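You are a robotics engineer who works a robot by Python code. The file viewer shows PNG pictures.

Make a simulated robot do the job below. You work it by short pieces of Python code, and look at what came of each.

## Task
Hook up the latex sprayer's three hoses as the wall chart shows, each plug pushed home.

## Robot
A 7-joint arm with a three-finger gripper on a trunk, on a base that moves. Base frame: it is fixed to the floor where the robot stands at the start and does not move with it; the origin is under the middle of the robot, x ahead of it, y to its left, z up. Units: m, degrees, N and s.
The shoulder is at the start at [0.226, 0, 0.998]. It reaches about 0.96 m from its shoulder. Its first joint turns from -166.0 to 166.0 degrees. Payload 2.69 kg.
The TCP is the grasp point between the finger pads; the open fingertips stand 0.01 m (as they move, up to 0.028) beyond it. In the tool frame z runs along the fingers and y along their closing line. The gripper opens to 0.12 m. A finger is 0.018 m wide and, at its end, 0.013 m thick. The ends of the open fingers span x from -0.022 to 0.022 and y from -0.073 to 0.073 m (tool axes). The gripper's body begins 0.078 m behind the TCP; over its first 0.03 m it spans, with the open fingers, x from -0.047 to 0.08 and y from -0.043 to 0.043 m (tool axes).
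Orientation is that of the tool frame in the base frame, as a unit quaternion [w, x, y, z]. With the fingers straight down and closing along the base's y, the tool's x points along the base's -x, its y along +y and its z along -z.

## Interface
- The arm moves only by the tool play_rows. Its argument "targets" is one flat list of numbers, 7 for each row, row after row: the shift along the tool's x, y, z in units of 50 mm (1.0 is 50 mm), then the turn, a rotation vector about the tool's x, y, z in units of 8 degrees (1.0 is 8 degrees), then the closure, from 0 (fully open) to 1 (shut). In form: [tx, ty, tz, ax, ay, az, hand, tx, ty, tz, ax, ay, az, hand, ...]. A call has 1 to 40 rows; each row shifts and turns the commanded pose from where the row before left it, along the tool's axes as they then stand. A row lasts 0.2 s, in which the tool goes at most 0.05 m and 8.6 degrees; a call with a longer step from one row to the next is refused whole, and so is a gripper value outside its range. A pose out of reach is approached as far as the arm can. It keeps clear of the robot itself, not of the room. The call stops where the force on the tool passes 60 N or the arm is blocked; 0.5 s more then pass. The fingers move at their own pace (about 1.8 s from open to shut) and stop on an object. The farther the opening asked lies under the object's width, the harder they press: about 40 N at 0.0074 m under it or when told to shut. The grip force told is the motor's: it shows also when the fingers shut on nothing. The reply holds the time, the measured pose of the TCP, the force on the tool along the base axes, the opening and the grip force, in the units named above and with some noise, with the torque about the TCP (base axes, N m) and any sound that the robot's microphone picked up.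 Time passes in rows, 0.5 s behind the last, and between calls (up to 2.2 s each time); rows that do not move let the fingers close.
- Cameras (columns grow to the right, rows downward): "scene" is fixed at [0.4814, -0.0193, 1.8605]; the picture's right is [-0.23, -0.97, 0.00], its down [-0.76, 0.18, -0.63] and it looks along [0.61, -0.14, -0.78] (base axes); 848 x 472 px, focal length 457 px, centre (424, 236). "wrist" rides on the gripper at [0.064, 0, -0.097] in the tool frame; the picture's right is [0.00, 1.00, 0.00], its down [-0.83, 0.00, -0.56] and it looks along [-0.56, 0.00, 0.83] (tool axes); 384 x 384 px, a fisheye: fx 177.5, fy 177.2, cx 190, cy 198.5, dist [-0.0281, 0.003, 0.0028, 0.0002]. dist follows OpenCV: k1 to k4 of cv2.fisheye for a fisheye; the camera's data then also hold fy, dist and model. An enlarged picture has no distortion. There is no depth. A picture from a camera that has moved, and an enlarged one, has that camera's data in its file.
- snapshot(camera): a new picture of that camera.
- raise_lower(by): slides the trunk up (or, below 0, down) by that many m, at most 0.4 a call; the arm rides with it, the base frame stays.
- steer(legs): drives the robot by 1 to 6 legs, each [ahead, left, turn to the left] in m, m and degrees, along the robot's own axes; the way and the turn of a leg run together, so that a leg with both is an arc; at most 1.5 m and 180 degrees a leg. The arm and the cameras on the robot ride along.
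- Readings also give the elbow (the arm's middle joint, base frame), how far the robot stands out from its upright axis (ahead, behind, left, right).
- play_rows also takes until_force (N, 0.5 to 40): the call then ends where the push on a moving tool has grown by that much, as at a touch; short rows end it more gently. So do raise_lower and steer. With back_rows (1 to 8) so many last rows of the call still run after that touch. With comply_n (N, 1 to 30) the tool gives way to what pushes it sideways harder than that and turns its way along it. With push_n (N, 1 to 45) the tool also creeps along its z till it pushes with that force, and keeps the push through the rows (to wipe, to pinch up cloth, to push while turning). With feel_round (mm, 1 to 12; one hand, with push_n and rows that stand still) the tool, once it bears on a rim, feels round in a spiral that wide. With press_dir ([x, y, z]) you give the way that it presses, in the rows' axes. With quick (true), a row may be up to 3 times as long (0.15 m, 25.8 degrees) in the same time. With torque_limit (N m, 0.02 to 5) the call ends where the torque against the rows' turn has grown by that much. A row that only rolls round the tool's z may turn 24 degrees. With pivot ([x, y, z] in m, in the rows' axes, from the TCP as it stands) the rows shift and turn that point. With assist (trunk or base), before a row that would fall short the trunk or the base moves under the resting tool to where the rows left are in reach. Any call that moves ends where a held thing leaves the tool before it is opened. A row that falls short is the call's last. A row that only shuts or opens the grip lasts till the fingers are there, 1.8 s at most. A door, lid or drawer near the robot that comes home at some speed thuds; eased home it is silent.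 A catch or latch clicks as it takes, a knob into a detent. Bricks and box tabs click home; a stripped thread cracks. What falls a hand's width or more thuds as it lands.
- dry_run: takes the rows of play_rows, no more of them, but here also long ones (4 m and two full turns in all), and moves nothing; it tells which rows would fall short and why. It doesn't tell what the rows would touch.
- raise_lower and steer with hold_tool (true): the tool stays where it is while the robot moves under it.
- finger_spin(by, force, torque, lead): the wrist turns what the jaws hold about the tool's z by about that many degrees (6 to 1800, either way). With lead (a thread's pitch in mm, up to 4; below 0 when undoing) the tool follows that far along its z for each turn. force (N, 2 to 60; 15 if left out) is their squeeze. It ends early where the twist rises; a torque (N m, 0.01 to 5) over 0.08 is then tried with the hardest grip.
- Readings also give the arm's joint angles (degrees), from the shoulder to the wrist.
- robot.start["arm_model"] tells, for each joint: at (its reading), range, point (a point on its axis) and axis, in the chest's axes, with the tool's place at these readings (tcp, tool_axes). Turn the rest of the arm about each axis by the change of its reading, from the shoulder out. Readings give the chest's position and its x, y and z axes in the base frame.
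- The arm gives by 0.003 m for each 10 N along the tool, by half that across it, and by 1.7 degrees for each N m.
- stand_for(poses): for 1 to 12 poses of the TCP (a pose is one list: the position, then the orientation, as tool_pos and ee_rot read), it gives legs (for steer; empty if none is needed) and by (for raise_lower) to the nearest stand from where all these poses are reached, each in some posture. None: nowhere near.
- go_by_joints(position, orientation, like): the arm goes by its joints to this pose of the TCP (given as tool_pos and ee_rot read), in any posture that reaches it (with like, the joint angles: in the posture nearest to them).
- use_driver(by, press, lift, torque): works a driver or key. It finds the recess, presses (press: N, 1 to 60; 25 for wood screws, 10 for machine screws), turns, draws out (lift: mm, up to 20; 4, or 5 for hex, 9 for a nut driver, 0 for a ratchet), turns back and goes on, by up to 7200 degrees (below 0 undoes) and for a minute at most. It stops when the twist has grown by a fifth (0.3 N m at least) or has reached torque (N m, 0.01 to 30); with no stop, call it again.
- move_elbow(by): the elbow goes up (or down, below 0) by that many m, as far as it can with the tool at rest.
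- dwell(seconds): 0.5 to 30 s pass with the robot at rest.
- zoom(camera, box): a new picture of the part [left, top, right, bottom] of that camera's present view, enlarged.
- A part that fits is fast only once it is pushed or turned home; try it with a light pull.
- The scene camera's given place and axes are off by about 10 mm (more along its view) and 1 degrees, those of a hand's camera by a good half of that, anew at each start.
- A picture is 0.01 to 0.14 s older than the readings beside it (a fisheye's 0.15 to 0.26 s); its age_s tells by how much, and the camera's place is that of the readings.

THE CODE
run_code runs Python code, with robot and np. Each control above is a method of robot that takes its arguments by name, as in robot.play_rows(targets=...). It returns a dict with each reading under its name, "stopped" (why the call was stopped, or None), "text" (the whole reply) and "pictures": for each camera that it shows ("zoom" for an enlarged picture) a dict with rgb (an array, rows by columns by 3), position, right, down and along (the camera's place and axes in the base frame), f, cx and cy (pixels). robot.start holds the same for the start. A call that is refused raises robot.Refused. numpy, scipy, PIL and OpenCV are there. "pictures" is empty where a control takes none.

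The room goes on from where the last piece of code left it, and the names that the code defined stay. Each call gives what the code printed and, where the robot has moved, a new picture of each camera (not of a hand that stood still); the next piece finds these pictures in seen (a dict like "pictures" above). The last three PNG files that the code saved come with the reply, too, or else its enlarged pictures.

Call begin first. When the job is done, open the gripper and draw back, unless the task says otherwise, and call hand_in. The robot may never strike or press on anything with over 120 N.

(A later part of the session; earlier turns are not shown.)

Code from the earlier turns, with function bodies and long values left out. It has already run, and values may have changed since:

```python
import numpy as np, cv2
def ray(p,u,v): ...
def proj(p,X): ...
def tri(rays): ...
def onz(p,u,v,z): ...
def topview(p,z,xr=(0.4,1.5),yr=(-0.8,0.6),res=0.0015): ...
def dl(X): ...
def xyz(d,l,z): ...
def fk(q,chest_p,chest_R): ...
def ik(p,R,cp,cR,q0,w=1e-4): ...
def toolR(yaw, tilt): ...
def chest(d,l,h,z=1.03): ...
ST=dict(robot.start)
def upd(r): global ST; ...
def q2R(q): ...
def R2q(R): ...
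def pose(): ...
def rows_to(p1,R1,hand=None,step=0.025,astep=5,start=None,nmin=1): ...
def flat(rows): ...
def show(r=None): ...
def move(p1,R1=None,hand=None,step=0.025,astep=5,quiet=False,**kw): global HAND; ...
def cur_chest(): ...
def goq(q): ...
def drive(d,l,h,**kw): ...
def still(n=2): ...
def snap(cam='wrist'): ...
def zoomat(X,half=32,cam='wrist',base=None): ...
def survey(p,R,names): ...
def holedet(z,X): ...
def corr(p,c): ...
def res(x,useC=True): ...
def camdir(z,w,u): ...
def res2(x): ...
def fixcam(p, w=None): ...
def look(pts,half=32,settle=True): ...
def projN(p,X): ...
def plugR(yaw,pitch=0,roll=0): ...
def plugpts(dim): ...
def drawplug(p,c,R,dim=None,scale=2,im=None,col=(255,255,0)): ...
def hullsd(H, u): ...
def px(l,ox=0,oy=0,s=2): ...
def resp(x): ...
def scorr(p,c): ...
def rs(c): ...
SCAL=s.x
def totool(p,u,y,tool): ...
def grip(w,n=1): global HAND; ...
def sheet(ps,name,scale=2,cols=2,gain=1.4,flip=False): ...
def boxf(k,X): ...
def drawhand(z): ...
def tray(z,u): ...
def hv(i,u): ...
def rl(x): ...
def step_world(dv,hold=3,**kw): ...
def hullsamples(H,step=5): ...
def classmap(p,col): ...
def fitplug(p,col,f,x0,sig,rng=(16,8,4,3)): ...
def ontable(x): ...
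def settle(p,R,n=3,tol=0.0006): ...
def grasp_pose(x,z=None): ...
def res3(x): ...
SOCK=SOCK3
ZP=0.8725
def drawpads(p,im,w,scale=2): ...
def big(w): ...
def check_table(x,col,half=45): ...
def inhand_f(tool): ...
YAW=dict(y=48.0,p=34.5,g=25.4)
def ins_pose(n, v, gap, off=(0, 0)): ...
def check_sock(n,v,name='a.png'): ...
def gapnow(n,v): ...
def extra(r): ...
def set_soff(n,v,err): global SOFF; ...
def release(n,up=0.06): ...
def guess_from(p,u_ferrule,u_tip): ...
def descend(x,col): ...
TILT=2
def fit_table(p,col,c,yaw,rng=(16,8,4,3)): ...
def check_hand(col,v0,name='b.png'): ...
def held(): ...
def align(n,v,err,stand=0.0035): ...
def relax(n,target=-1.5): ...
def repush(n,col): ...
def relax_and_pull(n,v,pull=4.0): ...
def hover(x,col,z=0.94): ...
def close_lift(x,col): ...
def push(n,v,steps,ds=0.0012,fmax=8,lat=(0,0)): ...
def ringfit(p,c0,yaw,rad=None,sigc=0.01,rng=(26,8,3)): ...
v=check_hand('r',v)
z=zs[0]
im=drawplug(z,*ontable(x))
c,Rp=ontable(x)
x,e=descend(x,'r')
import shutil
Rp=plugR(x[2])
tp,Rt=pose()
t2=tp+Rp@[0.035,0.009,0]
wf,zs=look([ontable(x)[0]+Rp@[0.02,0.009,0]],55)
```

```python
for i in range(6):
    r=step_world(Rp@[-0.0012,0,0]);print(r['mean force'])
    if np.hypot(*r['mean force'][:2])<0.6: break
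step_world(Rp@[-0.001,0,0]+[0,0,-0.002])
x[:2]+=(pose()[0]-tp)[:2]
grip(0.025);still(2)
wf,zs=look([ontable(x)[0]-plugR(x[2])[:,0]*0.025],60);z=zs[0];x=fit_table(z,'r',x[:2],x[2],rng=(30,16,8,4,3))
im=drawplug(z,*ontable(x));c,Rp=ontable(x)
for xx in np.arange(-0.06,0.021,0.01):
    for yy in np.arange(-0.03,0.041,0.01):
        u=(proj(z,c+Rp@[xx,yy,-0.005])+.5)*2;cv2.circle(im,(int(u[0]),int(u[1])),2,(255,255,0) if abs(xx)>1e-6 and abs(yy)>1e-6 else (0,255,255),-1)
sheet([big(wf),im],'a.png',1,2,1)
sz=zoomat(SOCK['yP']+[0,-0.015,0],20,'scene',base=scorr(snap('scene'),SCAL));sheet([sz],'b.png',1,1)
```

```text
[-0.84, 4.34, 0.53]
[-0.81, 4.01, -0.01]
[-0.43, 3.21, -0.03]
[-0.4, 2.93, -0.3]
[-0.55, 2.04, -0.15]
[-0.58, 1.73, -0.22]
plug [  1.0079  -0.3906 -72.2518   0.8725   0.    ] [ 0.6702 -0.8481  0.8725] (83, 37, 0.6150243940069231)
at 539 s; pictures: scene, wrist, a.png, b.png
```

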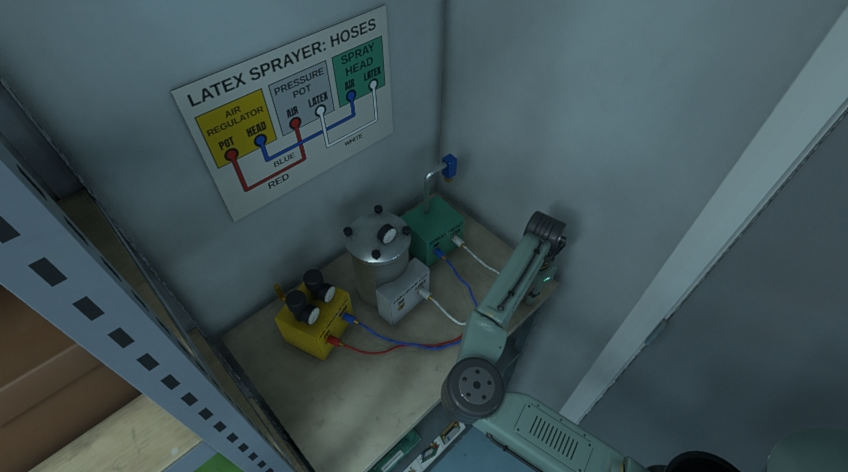

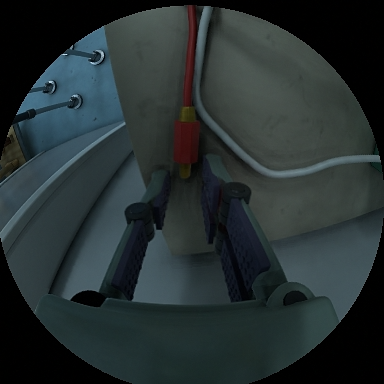

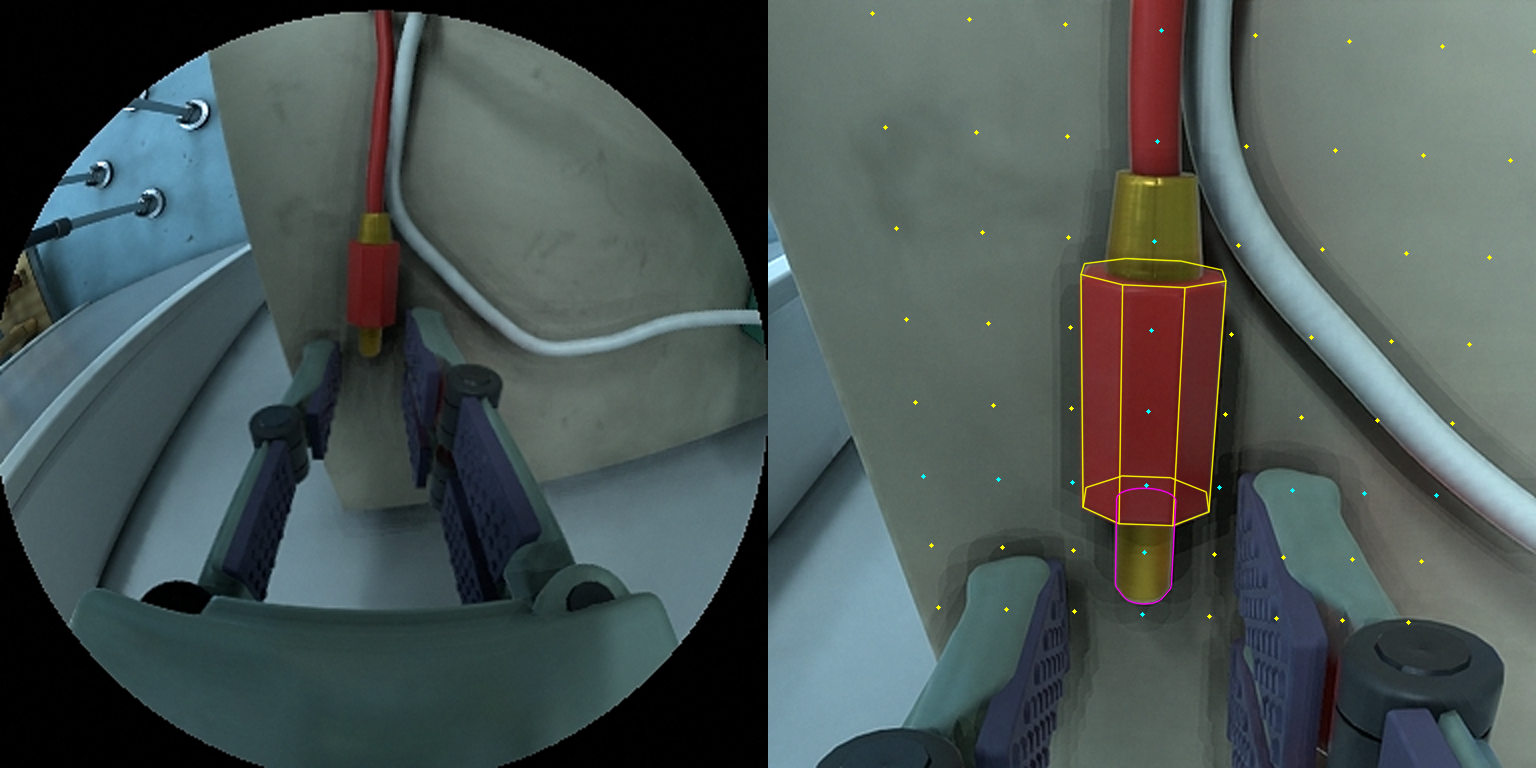

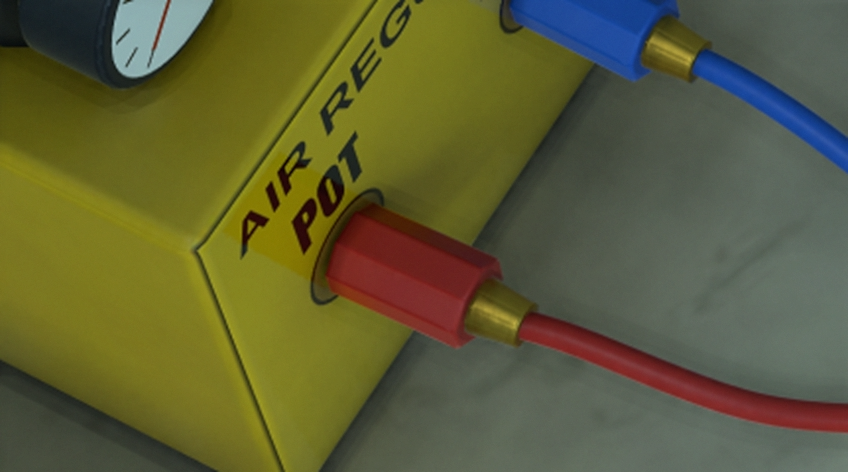

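```python
BACK=-0.012;p,R=grasp_pose(x);move(p,R,step=0.002,until_force=4);settle(p,R,2)
BACK=0.004;p,R=grasp_pose(x);move(p,R,step=0.002,until_force=4)
x=check_table(x,'r',60);print(ST['mean force'])
```

```text
t 540.2 stop None | dlz [ 0.6679 -0.8609  0.889 ] yaw -72.3 zax [ 0.012 -0.034 -0.999] F [-0.5, -0.6, 0.4] T [0.02, 0.04, 0.0] w 0.0249 0.0 q [-70.1, 98.0, 83.4, 100.2, -100.0, -93.1, 26.5] elb [ 0.551 -0.511  1.087] {}
t 540.7 stop None | dlz [ 0.6678 -0.8598  0.8898] yaw -72.3 zax [ 0.012 -0.034 -0.999] F [1.0, -0.3, 0.3] T [0.0, 0.01, -0.02] w 0.0249 0.0 q [-70.2, 98.1, 83.3, 100.4, -100.1, -93.1, 26.5] elb [ 0.551 -0.512  1.087] {}
t 542.7 stop None | dlz [ 0.6723 -0.8437  0.8892] yaw -72.2 zax [ 0.008 -0.033 -0.999] F [0.4, 0.0, 0.2] T [-0.03, 0.02, 0.02] w 0.0249 0.2 q [-72.3, 97.6, 83.0, 100.9, -100.0, -93.7, 27.7] elb [ 0.55  -0.502  1.083] {}
plug [  1.0083  -0.3885 -68.7519   0.8725   0.    ] [ 0.6716 -0.8465  0.8725] (77, 30, 0.8593570065350491)
in tool [-0.002   0.      0.0167] [0.12, -0.42, -0.04]
[0.12, -0.42, -0.04]
at 543 s; pictures: scene, wrist, a.png
```

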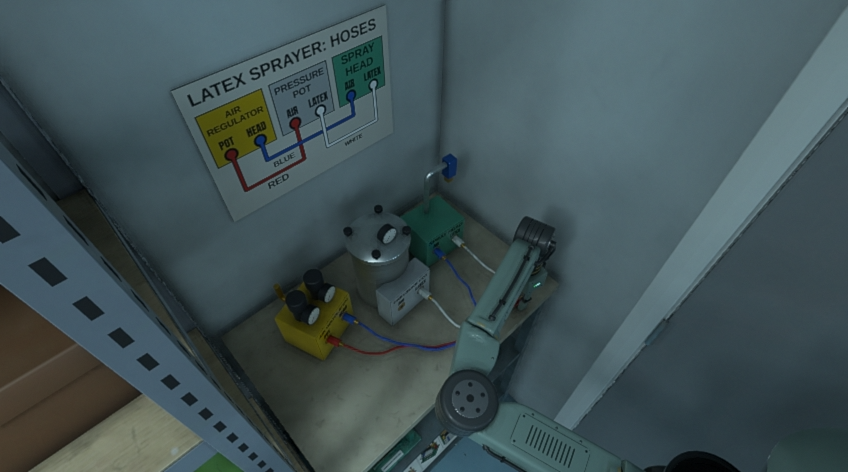

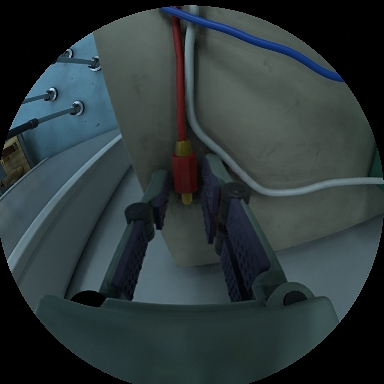

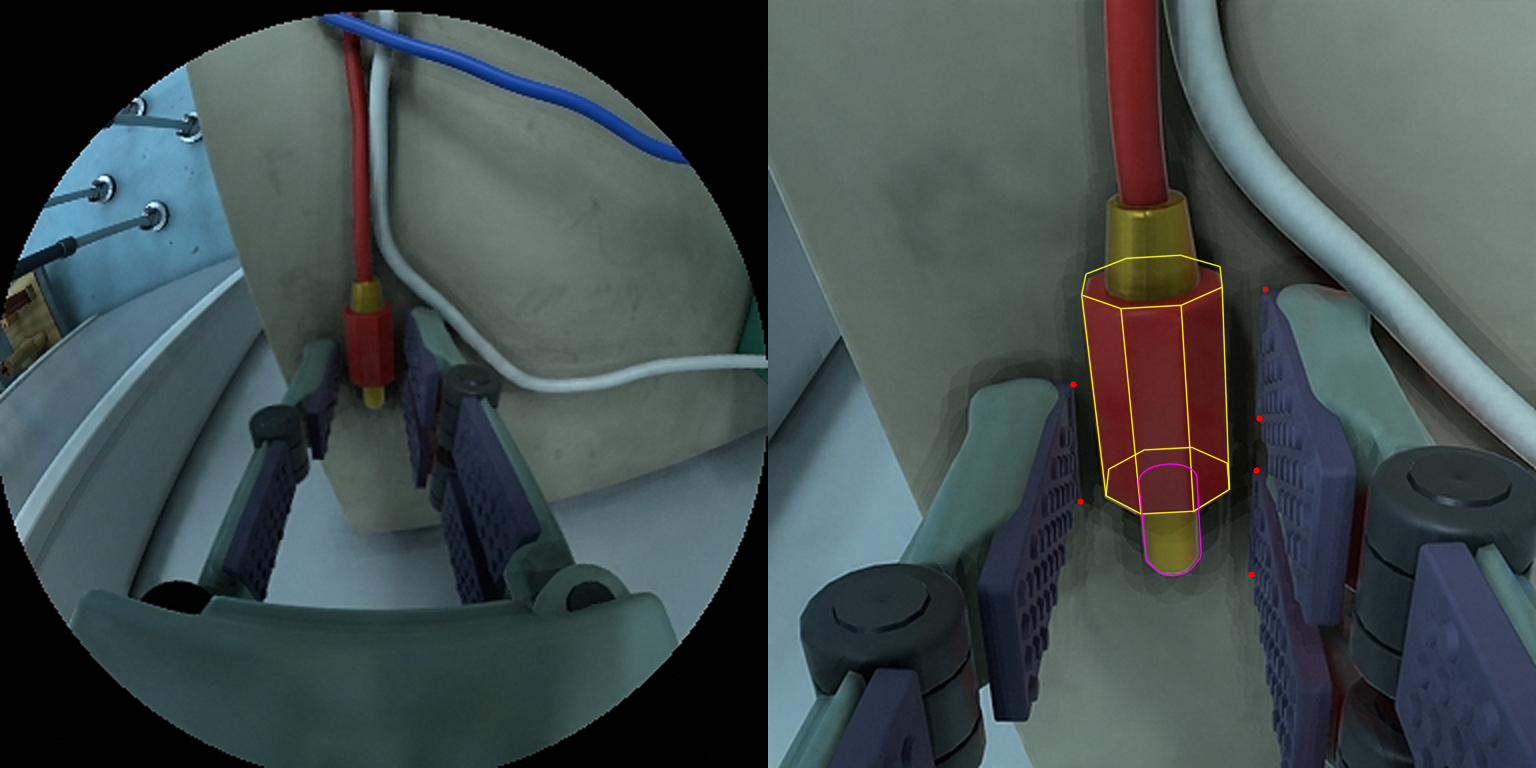

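```python
BACK=0.014;p,R=grasp_pose(x);move(p,R,step=0.002,until_force=4)
x=check_table(x,'r',60)
BACK=0.0234;p,R=grasp_pose(x);move(p,R,step=0.002,until_force=4)
x=check_table(x,'r',60);print(ST['mean force'])
```

```text
t 544.8 stop None | dlz [ 0.674  -0.8329  0.8886] yaw -68.7 zax [ 0.01  -0.038 -0.999] F [-0.3, -0.3, 1.7] T [-0.01, 0.03, -0.01] w 0.0249 0.1 q [-73.9, 97.9, 83.4, 101.7, -100.2, -92.9, 25.1] elb [ 0.542 -0.488  1.09 ] {}
plug [  1.0066  -0.3856 -60.6515   0.8725   0.    ] [ 0.6716 -0.8431  0.8725] (73, 29, 0.5337370109466093)
in tool [-0.0098 -0.0007  0.0165] [0.13, -0.13, 0.09]
t 547.1 stop None | dlz [ 0.6705 -0.82    0.8897] yaw -60.5 zax [ 0.018 -0.024 -1.   ] F [0.4, 0.5, -1.0] T [0.0, -0.01, -0.02] w 0.0249 0.1 q [-76.0, 98.2, 83.1, 103.7, -99.9, -92.8, 17.3] elb [ 0.537 -0.48   1.09 ] {}
plug [  1.0058  -0.3854 -52.1623   0.8725   0.    ] [ 0.671  -0.8425  0.8725] (49, 0, 0.6141492881022828)
in tool [-0.0221  0.0008  0.0182] [0.04, -0.06, 0.24]
[0.04, -0.06, 0.24]
at 548 s; pictures: scene, wrist, a.png
```

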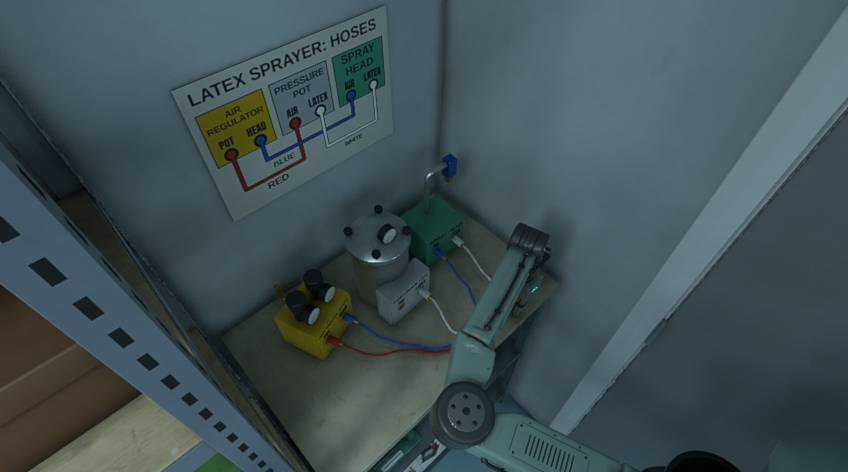

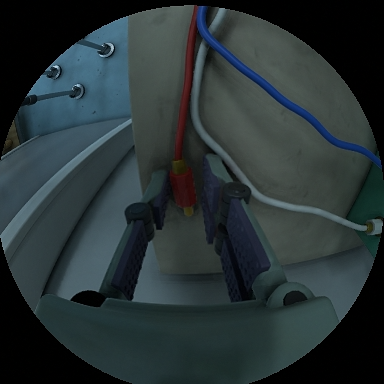

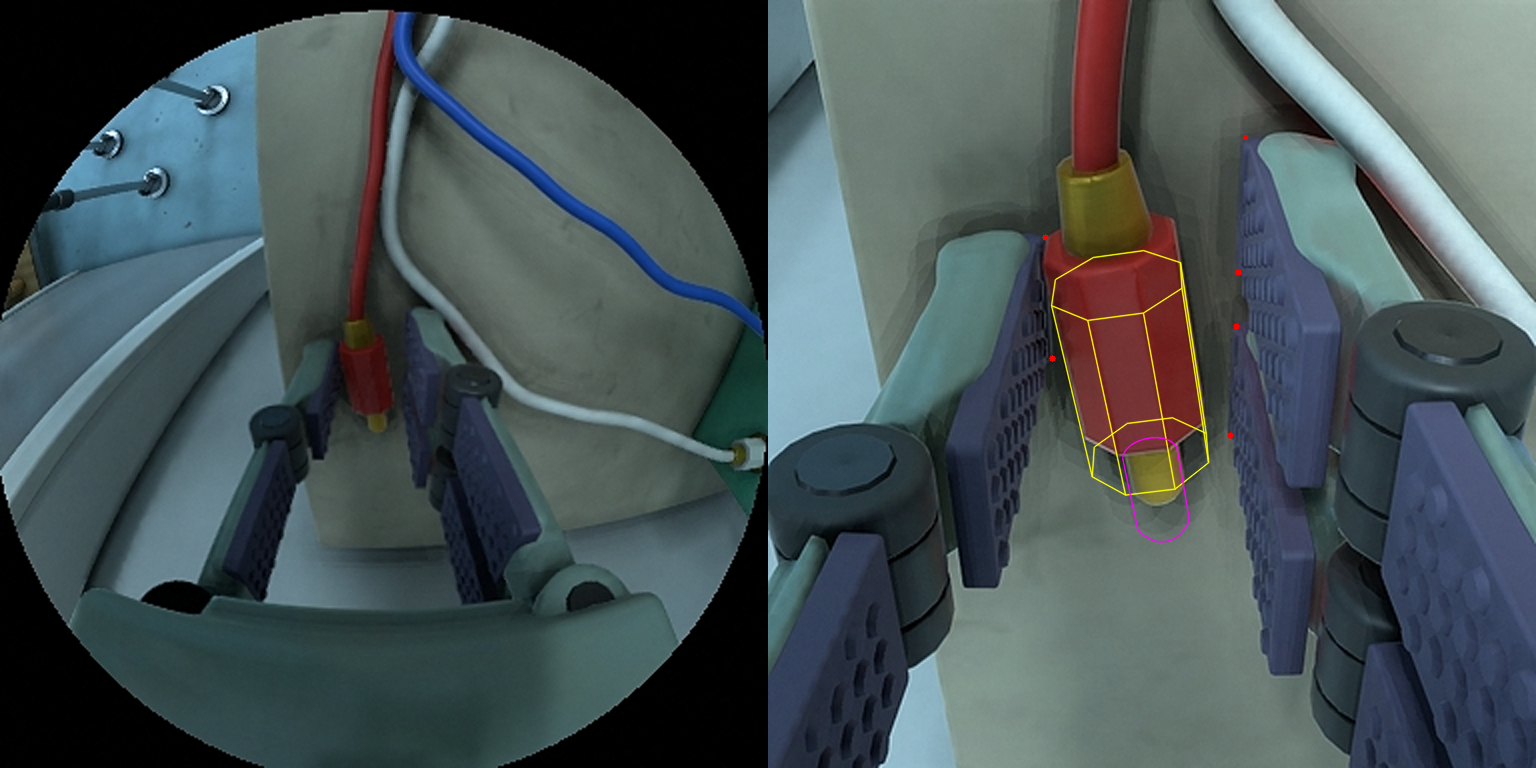

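```python
grip(0.036);still(1)
x[:2]-=plugR(x[2])[:2,0]*0.006
wf,zs=look([ontable(x)[0]-plugR(x[2])[:,0]*0.012],50)
x=fit_table(zs[0],'r',x[:2],x[2],rng=(30,20,10,5,3));tp,Rt=pose();print('in tool',Rt.T@(ontable(x)[0]-tp))
sheet([big(wf),drawpads(zs[0],drawplug(zs[0],*ontable(x)),ST['gripper_width'])],'a.png',1,2,1)
```

```text
plug [  1.0015  -0.3797 -52.2319   0.8725   0.    ] [ 0.6702 -0.8355  0.8725] (84, 25, 0.6857305482452603)
in tool [-0.015  -0.0001  0.0179]
at 549 s; pictures: scene, wrist, a.png
```

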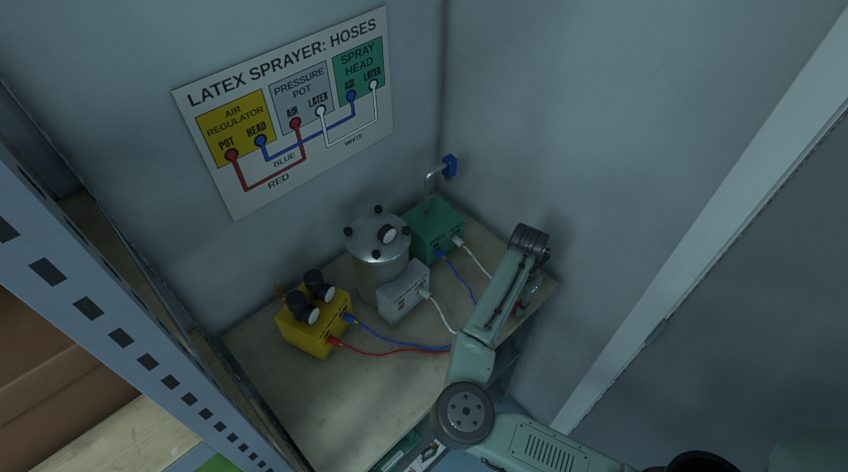

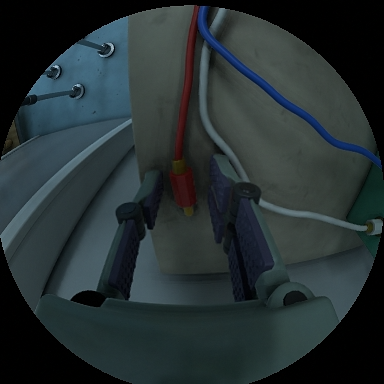

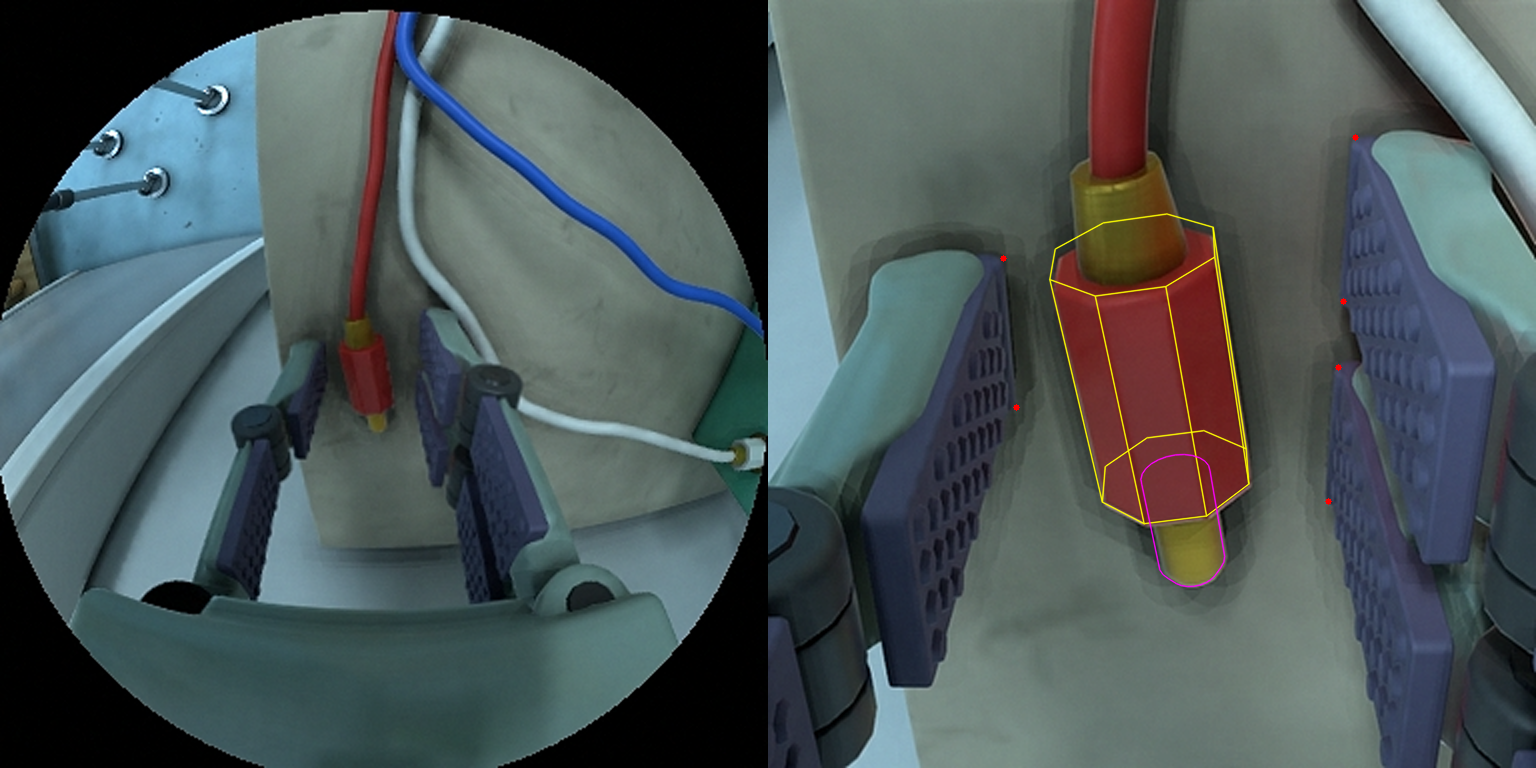

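```python
BACK=0.0234
for i in range(7):
    p,R=grasp_pose(x);tp,Rt=pose();move(tp+(p-tp)*(1 if i==0 else 0.8),R,step=0.002,astep=2,quiet=True)
    wf,zs=look([ontable(x)[0]-plugR(x[2])[:,0]*0.012],45);x=fit_table(zs[0],'r',x[:2],x[2],rng=(26,14,6,3))
    p,R=grasp_pose(x);tp,Rt=pose();e=plugR(x[2]).T@(p-tp);dy=x[2]-np.degrees(np.arctan2(-Rt[0,1],Rt[1,1]));print('err',e*1e3,dy,ST['mean force'])
    if abs(e[0])<0.0007 and abs(e[1])<0.0012 and -0.0008<e[2]<0.0009 and abs(dy)<2.5: break
sheet([big(wf),drawpads(zs[0],drawplug(zs[0],*ontable(x)),ST['gripper_width'])],'a.png',1,2,1)
if np.abs(e).max()<0.0015 and abs(dy)<3: v=close_lift(x,'r')
```

```text
plug [  1.0005  -0.379  -50.5026   0.8725   0.    ] [ 0.6697 -0.8344  0.8725] (91, 31, 0.44431571357007726)
err [-0.7342 -0.5061  0.3   ] 1.6034582769940542 [0.14, -0.6, 0.24]
plug [  1.0024  -0.379  -49.9873   0.8725   0.    ] [ 0.6713 -0.8353  0.8725] (90, 33, 0.5022353954362586)
err [ 0.9096 -0.9853 -0.9   ] 0.584432202128383 [0.61, -0.3, -0.3]
plug [  1.0023  -0.3795 -50.0887   0.8725   0.    ] [ 0.671  -0.8357  0.8725] (100, 33, 0.514157599224518)
err [ 0.5383 -0.087  -0.2   ] 0.0626428097737346 [0.06, 0.19, 0.45]
t 554.6 stop None | dlz [ 0.6672 -0.8121  0.8897] yaw -50.3 zax [ 0.027 -0.024 -0.999] F [0.1, -0.7, 0.0] T [0.04, 0.01, 0.01] w 0.0169 39.6 q [-77.7, 99.0, 83.7, 105.6, -100.3, -91.7, 6.6] elb [ 0.531 -0.47   1.095] {}
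[-0.15, -0.06, 0.15] 0.0169 39.8 []
[-0.03, 0.39, -0.47] 0.0169 39.9 []
[0.0, 0.0, -0.53] 0.0169 40.1 []
t 558.2 stop None | dlz [ 0.6653 -0.812   0.9164] yaw -50.3 zax [ 0.027 -0.024 -0.999] F [-0.2, -1.6, -0.7] T [-0.05, -0.01, -0.01] w 0.0169 39.9 q [-77.4, 100.4, 81.0, 104.4, -102.3, -94.0, 6.9] elb [ 0.529 -0.47   1.106] {}
in hand [ 0.0241 -0.0005 -0.0173 -1.2383 -0.5     0.    ] (115, 35, 0.4892570891555792) 0.0169 [-0.31, -0.45, -0.57]
at 559 s; pictures: scene, wrist, a.png, b.png
```

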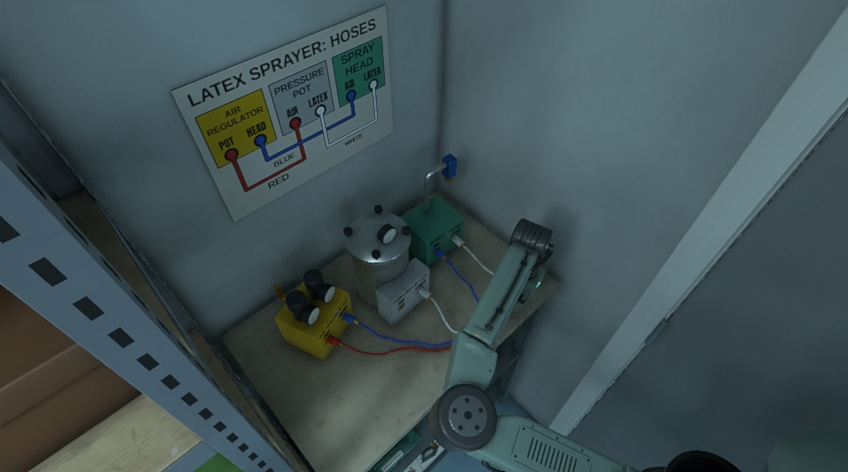

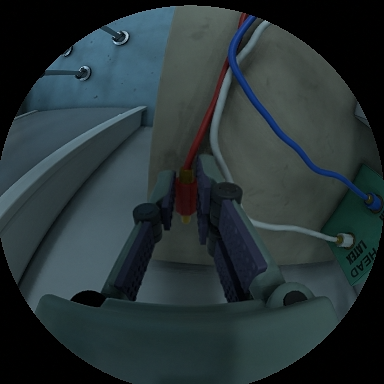

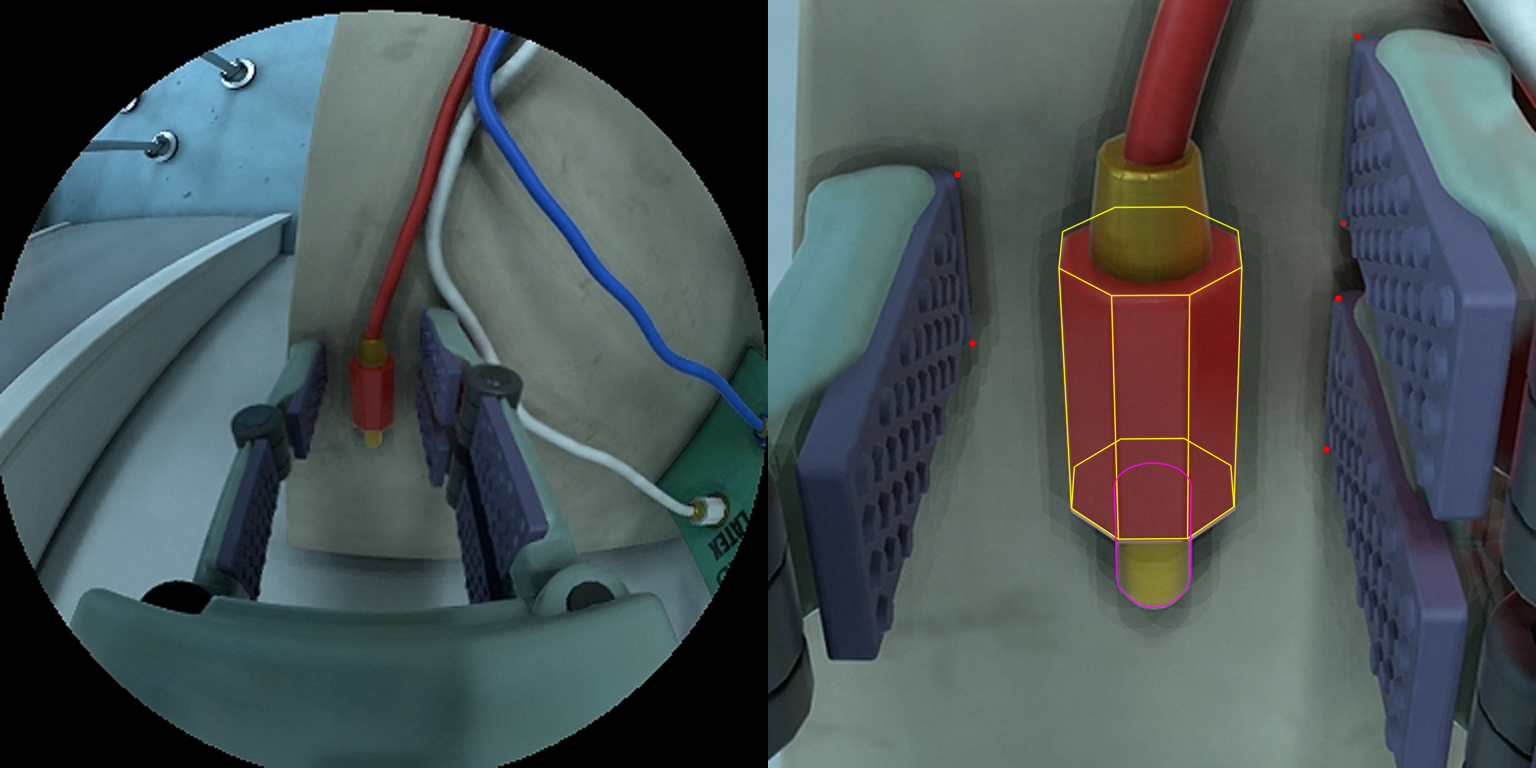

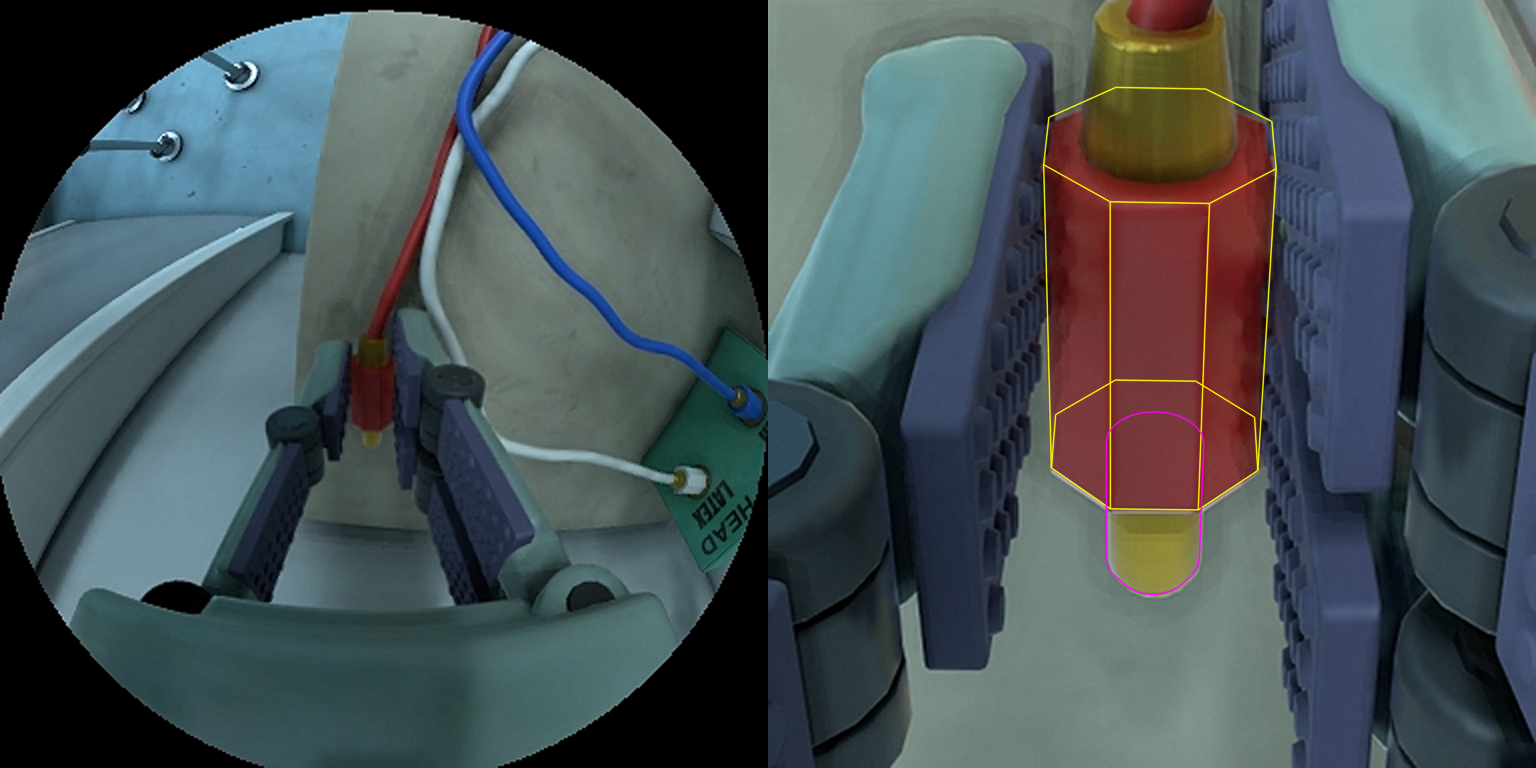

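```python
v[:3]+=[0.0006,0,-0.0006];v[3]=-0.7
move(xyz(0.615,-0.765,0.91),toolR(-60,TILT),step=0.005,astep=2,until_force=4);held()
move(xyz(0.60,-0.72,0.915),toolR(-45,TILT),step=0.005,astep=2,until_force=4);held()
wf,_=look([]);w_a=wf
move(xyz(0.64,-0.67,0.945),toolR(-5,TILT),step=0.005,astep=2,until_force=4);held()
wf,_=look([]);sheet([w_a,wf],'a.png')
```

```text
t 561.9 stop None | dlz [ 0.6158 -0.7651  0.9103] yaw -59.9 zax [ 0.013 -0.033 -0.999] F [-0.3, -0.1, -0.7] T [-0.01, 0.01, -0.01] w 0.0169 39.8 q [-87.4, 99.1, 78.2, 116.8, -104.2, -94.2, 13.9] elb [ 0.5   -0.418  1.098] {}
t 564.3 stop None | dlz [ 0.6004 -0.7203  0.9141] yaw -45.0 zax [ 0.03  -0.026 -0.999] F [-0.6, -0.9, -0.2] T [0.01, 0.0, -0.01] w 0.0169 40.1 q [-95.9, 99.6, 76.6, 122.4, -105.3, -93.7, 1.9] elb [ 0.466 -0.376  1.104] {}
t 569.4 stop None | dlz [ 0.639  -0.6694  0.9458] yaw -5.3 zax [ 0.036 -0.002 -0.999] F [0.0, 0.4, -0.5] T [-0.01, 0.03, -0.03] w 0.0169 40.3 q [-100.7, 104.8, 76.5, 115.2, -108.2, -93.7, -26.6] elb [ 0.437 -0.365  1.134] {}
at 570 s; pictures: scene, wrist, a.png
```

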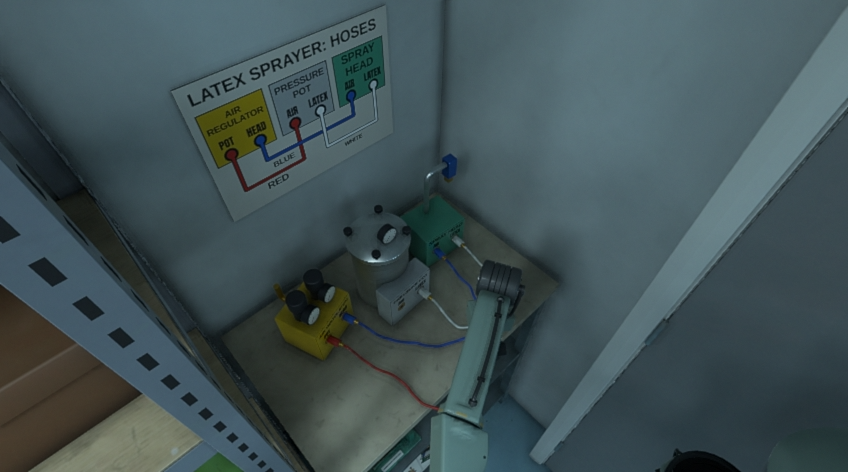

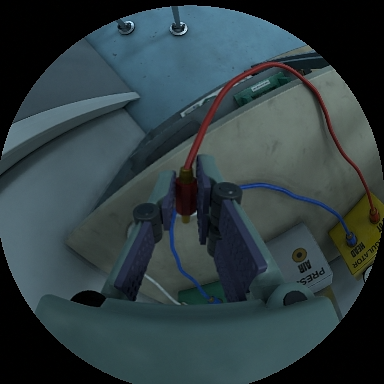

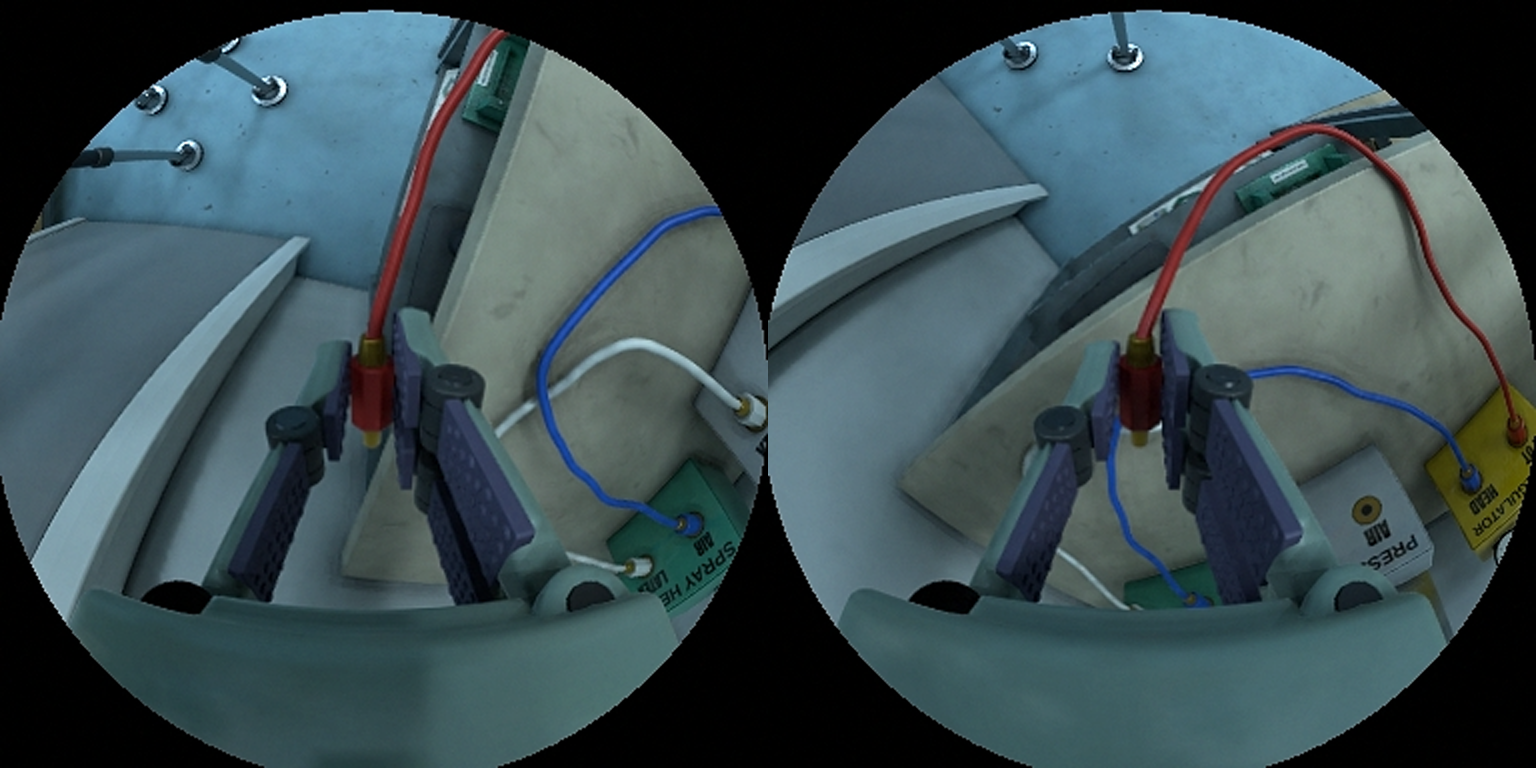

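```python
move(xyz(0.73,-0.62,0.945),toolR(28,TILT),step=0.006,astep=2,until_force=4);held()
p,R=ins_pose('pA',v,0.04);move(p,R,step=0.006,astep=3,until_force=4);held()
v=check_hand('r',v)
p,R=ins_pose('pA',v,0.022,(0,0.0));move(p,R,step=0.005,until_force=4);held()
err=check_sock('pA',v)
```

```text
t 574.4 stop None | dlz [ 0.7316 -0.6203  0.9433] yaw 28.0 zax [ 0.029  0.017 -0.999] F [-0.5, -0.1, -0.1] T [0.02, 0.02, 0.01] w 0.0169 40.0 q [-97.0, 107.5, 83.7, 96.9, -106.6, -92.7, -44.2] elb [ 0.453 -0.382  1.142] {}
t 576.5 stop None | dlz [ 0.7689 -0.6108  0.935 ] yaw 35.3 zax [ 0.033  0.027 -0.999] F [0.0, 0.3, 1.2] T [0.0, 0.01, 0.01] w 0.0169 39.6 q [-93.5, 107.0, 86.8, 89.4, -105.0, -91.6, -46.8] elb [ 0.468 -0.397  1.138] {}
in hand [ 0.0246 -0.0007 -0.0179 -1.8238 -0.5     0.    ] (117, 35, 0.5447176154685565) 0.0169 [0.21, -0.04, -0.13]
t 578.2 stop None | dlz [ 0.7851 -0.6095  0.9361] yaw 35.7 zax [ 0.032  0.025 -0.999] F [-0.3, -0.2, 0.1] T [0.01, -0.03, 0.05] w 0.0169 39.5 q [-90.9, 106.5, 87.4, 84.6, -104.5, -92.5, -45.0] elb [ 0.477 -0.406  1.138] {}
socket seen - map [-0.1964  0.1314  0.412 ] (84, 0.05115272750508444) | socket - tip (mm) [ 9.7991 -0.9162 -0.2982]
at 579 s; pictures: scene, wrist, b.png, a.png
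```

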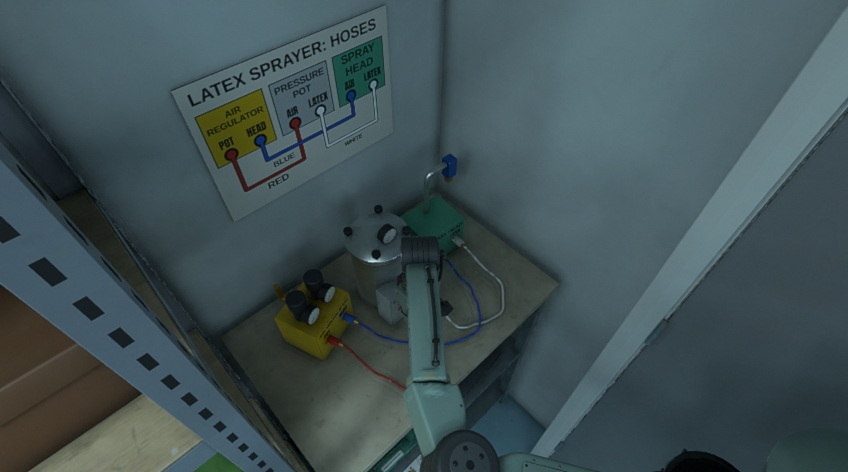

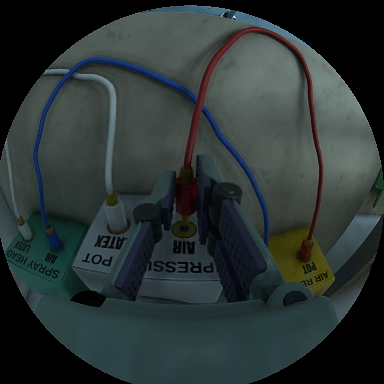

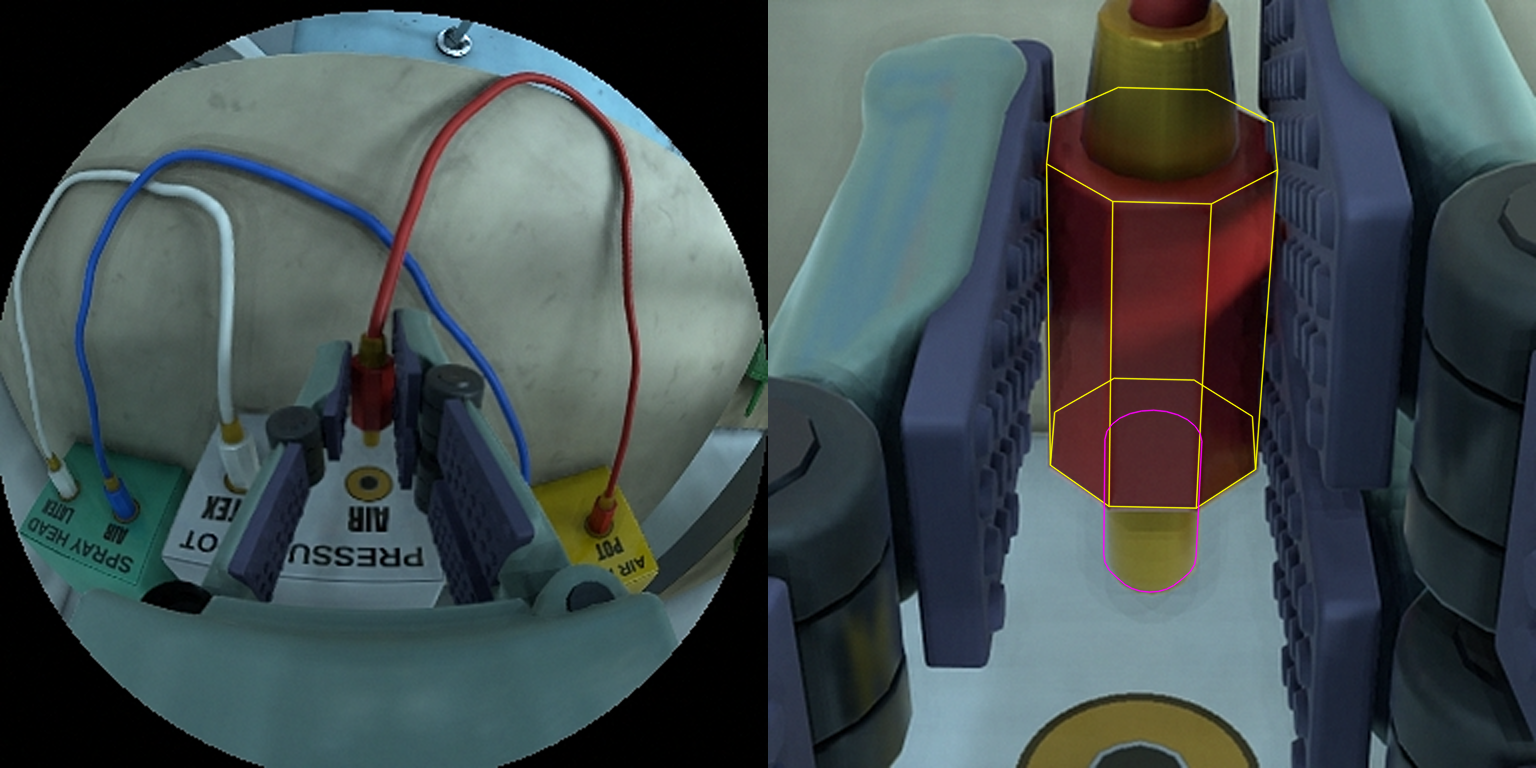

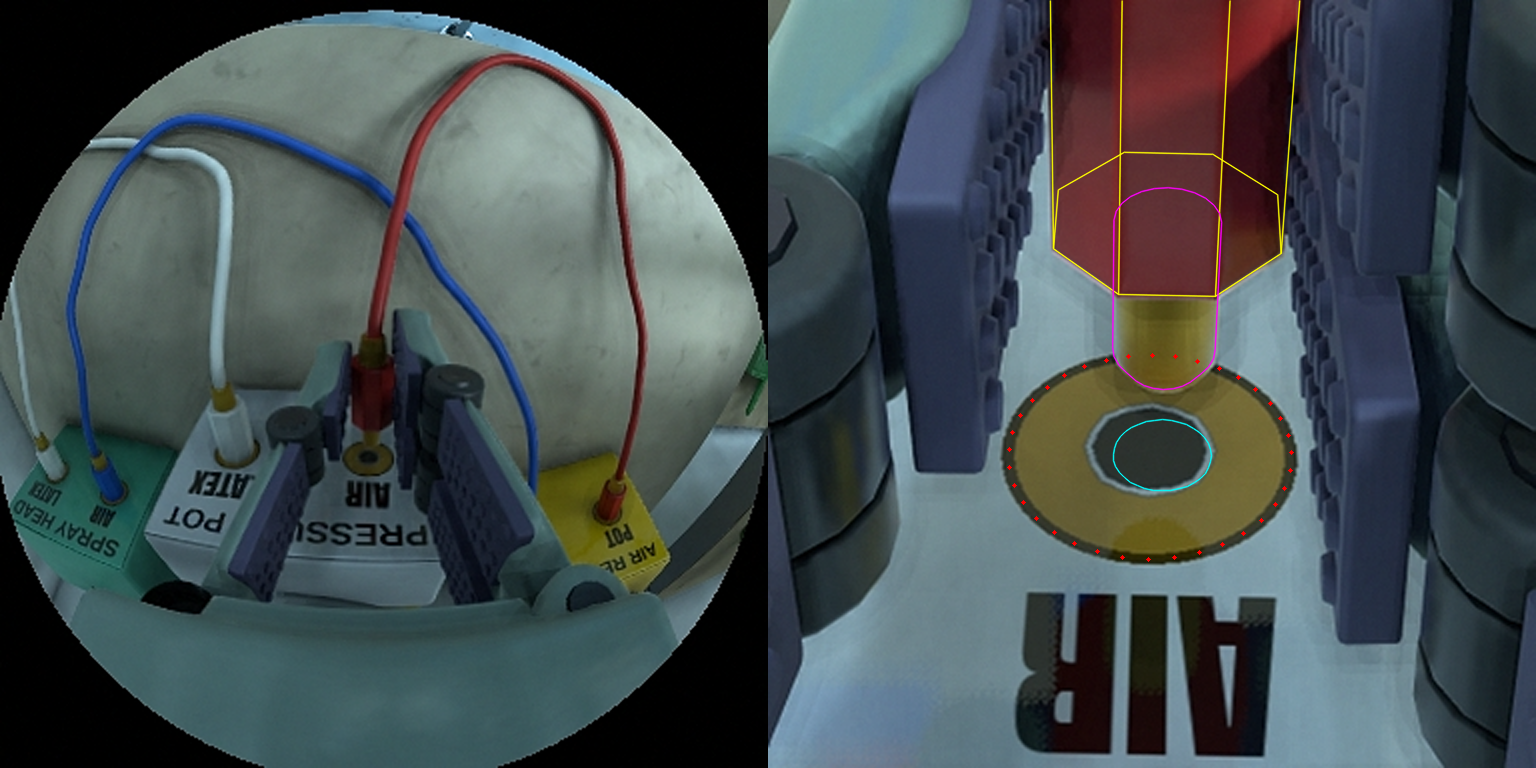

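```python
err=align('pA',v,err,0.003)
set_soff('pA',v,err)
r=push('pA',v,6,0.0011,4,lat=(err[1]*0.5,err[2]*0.5))
err=check_sock('pA',v)
```

```text
socket seen - map [-0.0305  0.4439  0.4299] (83, 0.06661853807516695) | socket - tip (mm) [ 5.788   0.0903 -0.4157]
socket seen - map [ 0.1958 -0.175  -0.3096] (83, 0.04893868818519123) | socket - tip (mm) [ 3.1773 -0.4178  0.1247]
[15.3 -0.8 -1.1] [ 0.1 -0.2 -0.2] [ 0.01 -0.01  0.01] 0.0169 []
[15.   0.6 -1.4] [-0.2  0.3 -0.5] [-0.03 -0.01  0.  ] 0.0169 []
[12.8  1.1  0.6] [ 0.1  0.  -0.3] [-0.01 -0.02  0.  ] 0.0169 []
[11.   0.7  0.4] [ 0.  -0.1 -0.2] [ 0.   -0.01  0.02] 0.0169 []
[10.6  0.5  0.3] [-0.4 -0.5 -1. ] [-0.02  0.    0.01] 0.0169 []
[10.   0.6 -0.9] [-1.6 -0.   0.1] [-0.05  0.06 -0.03] 0.0169 []
socket seen - map [ 0.4144 -0.6655  1.7154] (66, 0.029891464638549626) | socket - tip (mm) [-3.8368  0.3571  1.2453]
at 587 s; pictures: scene, wrist, a.png
```

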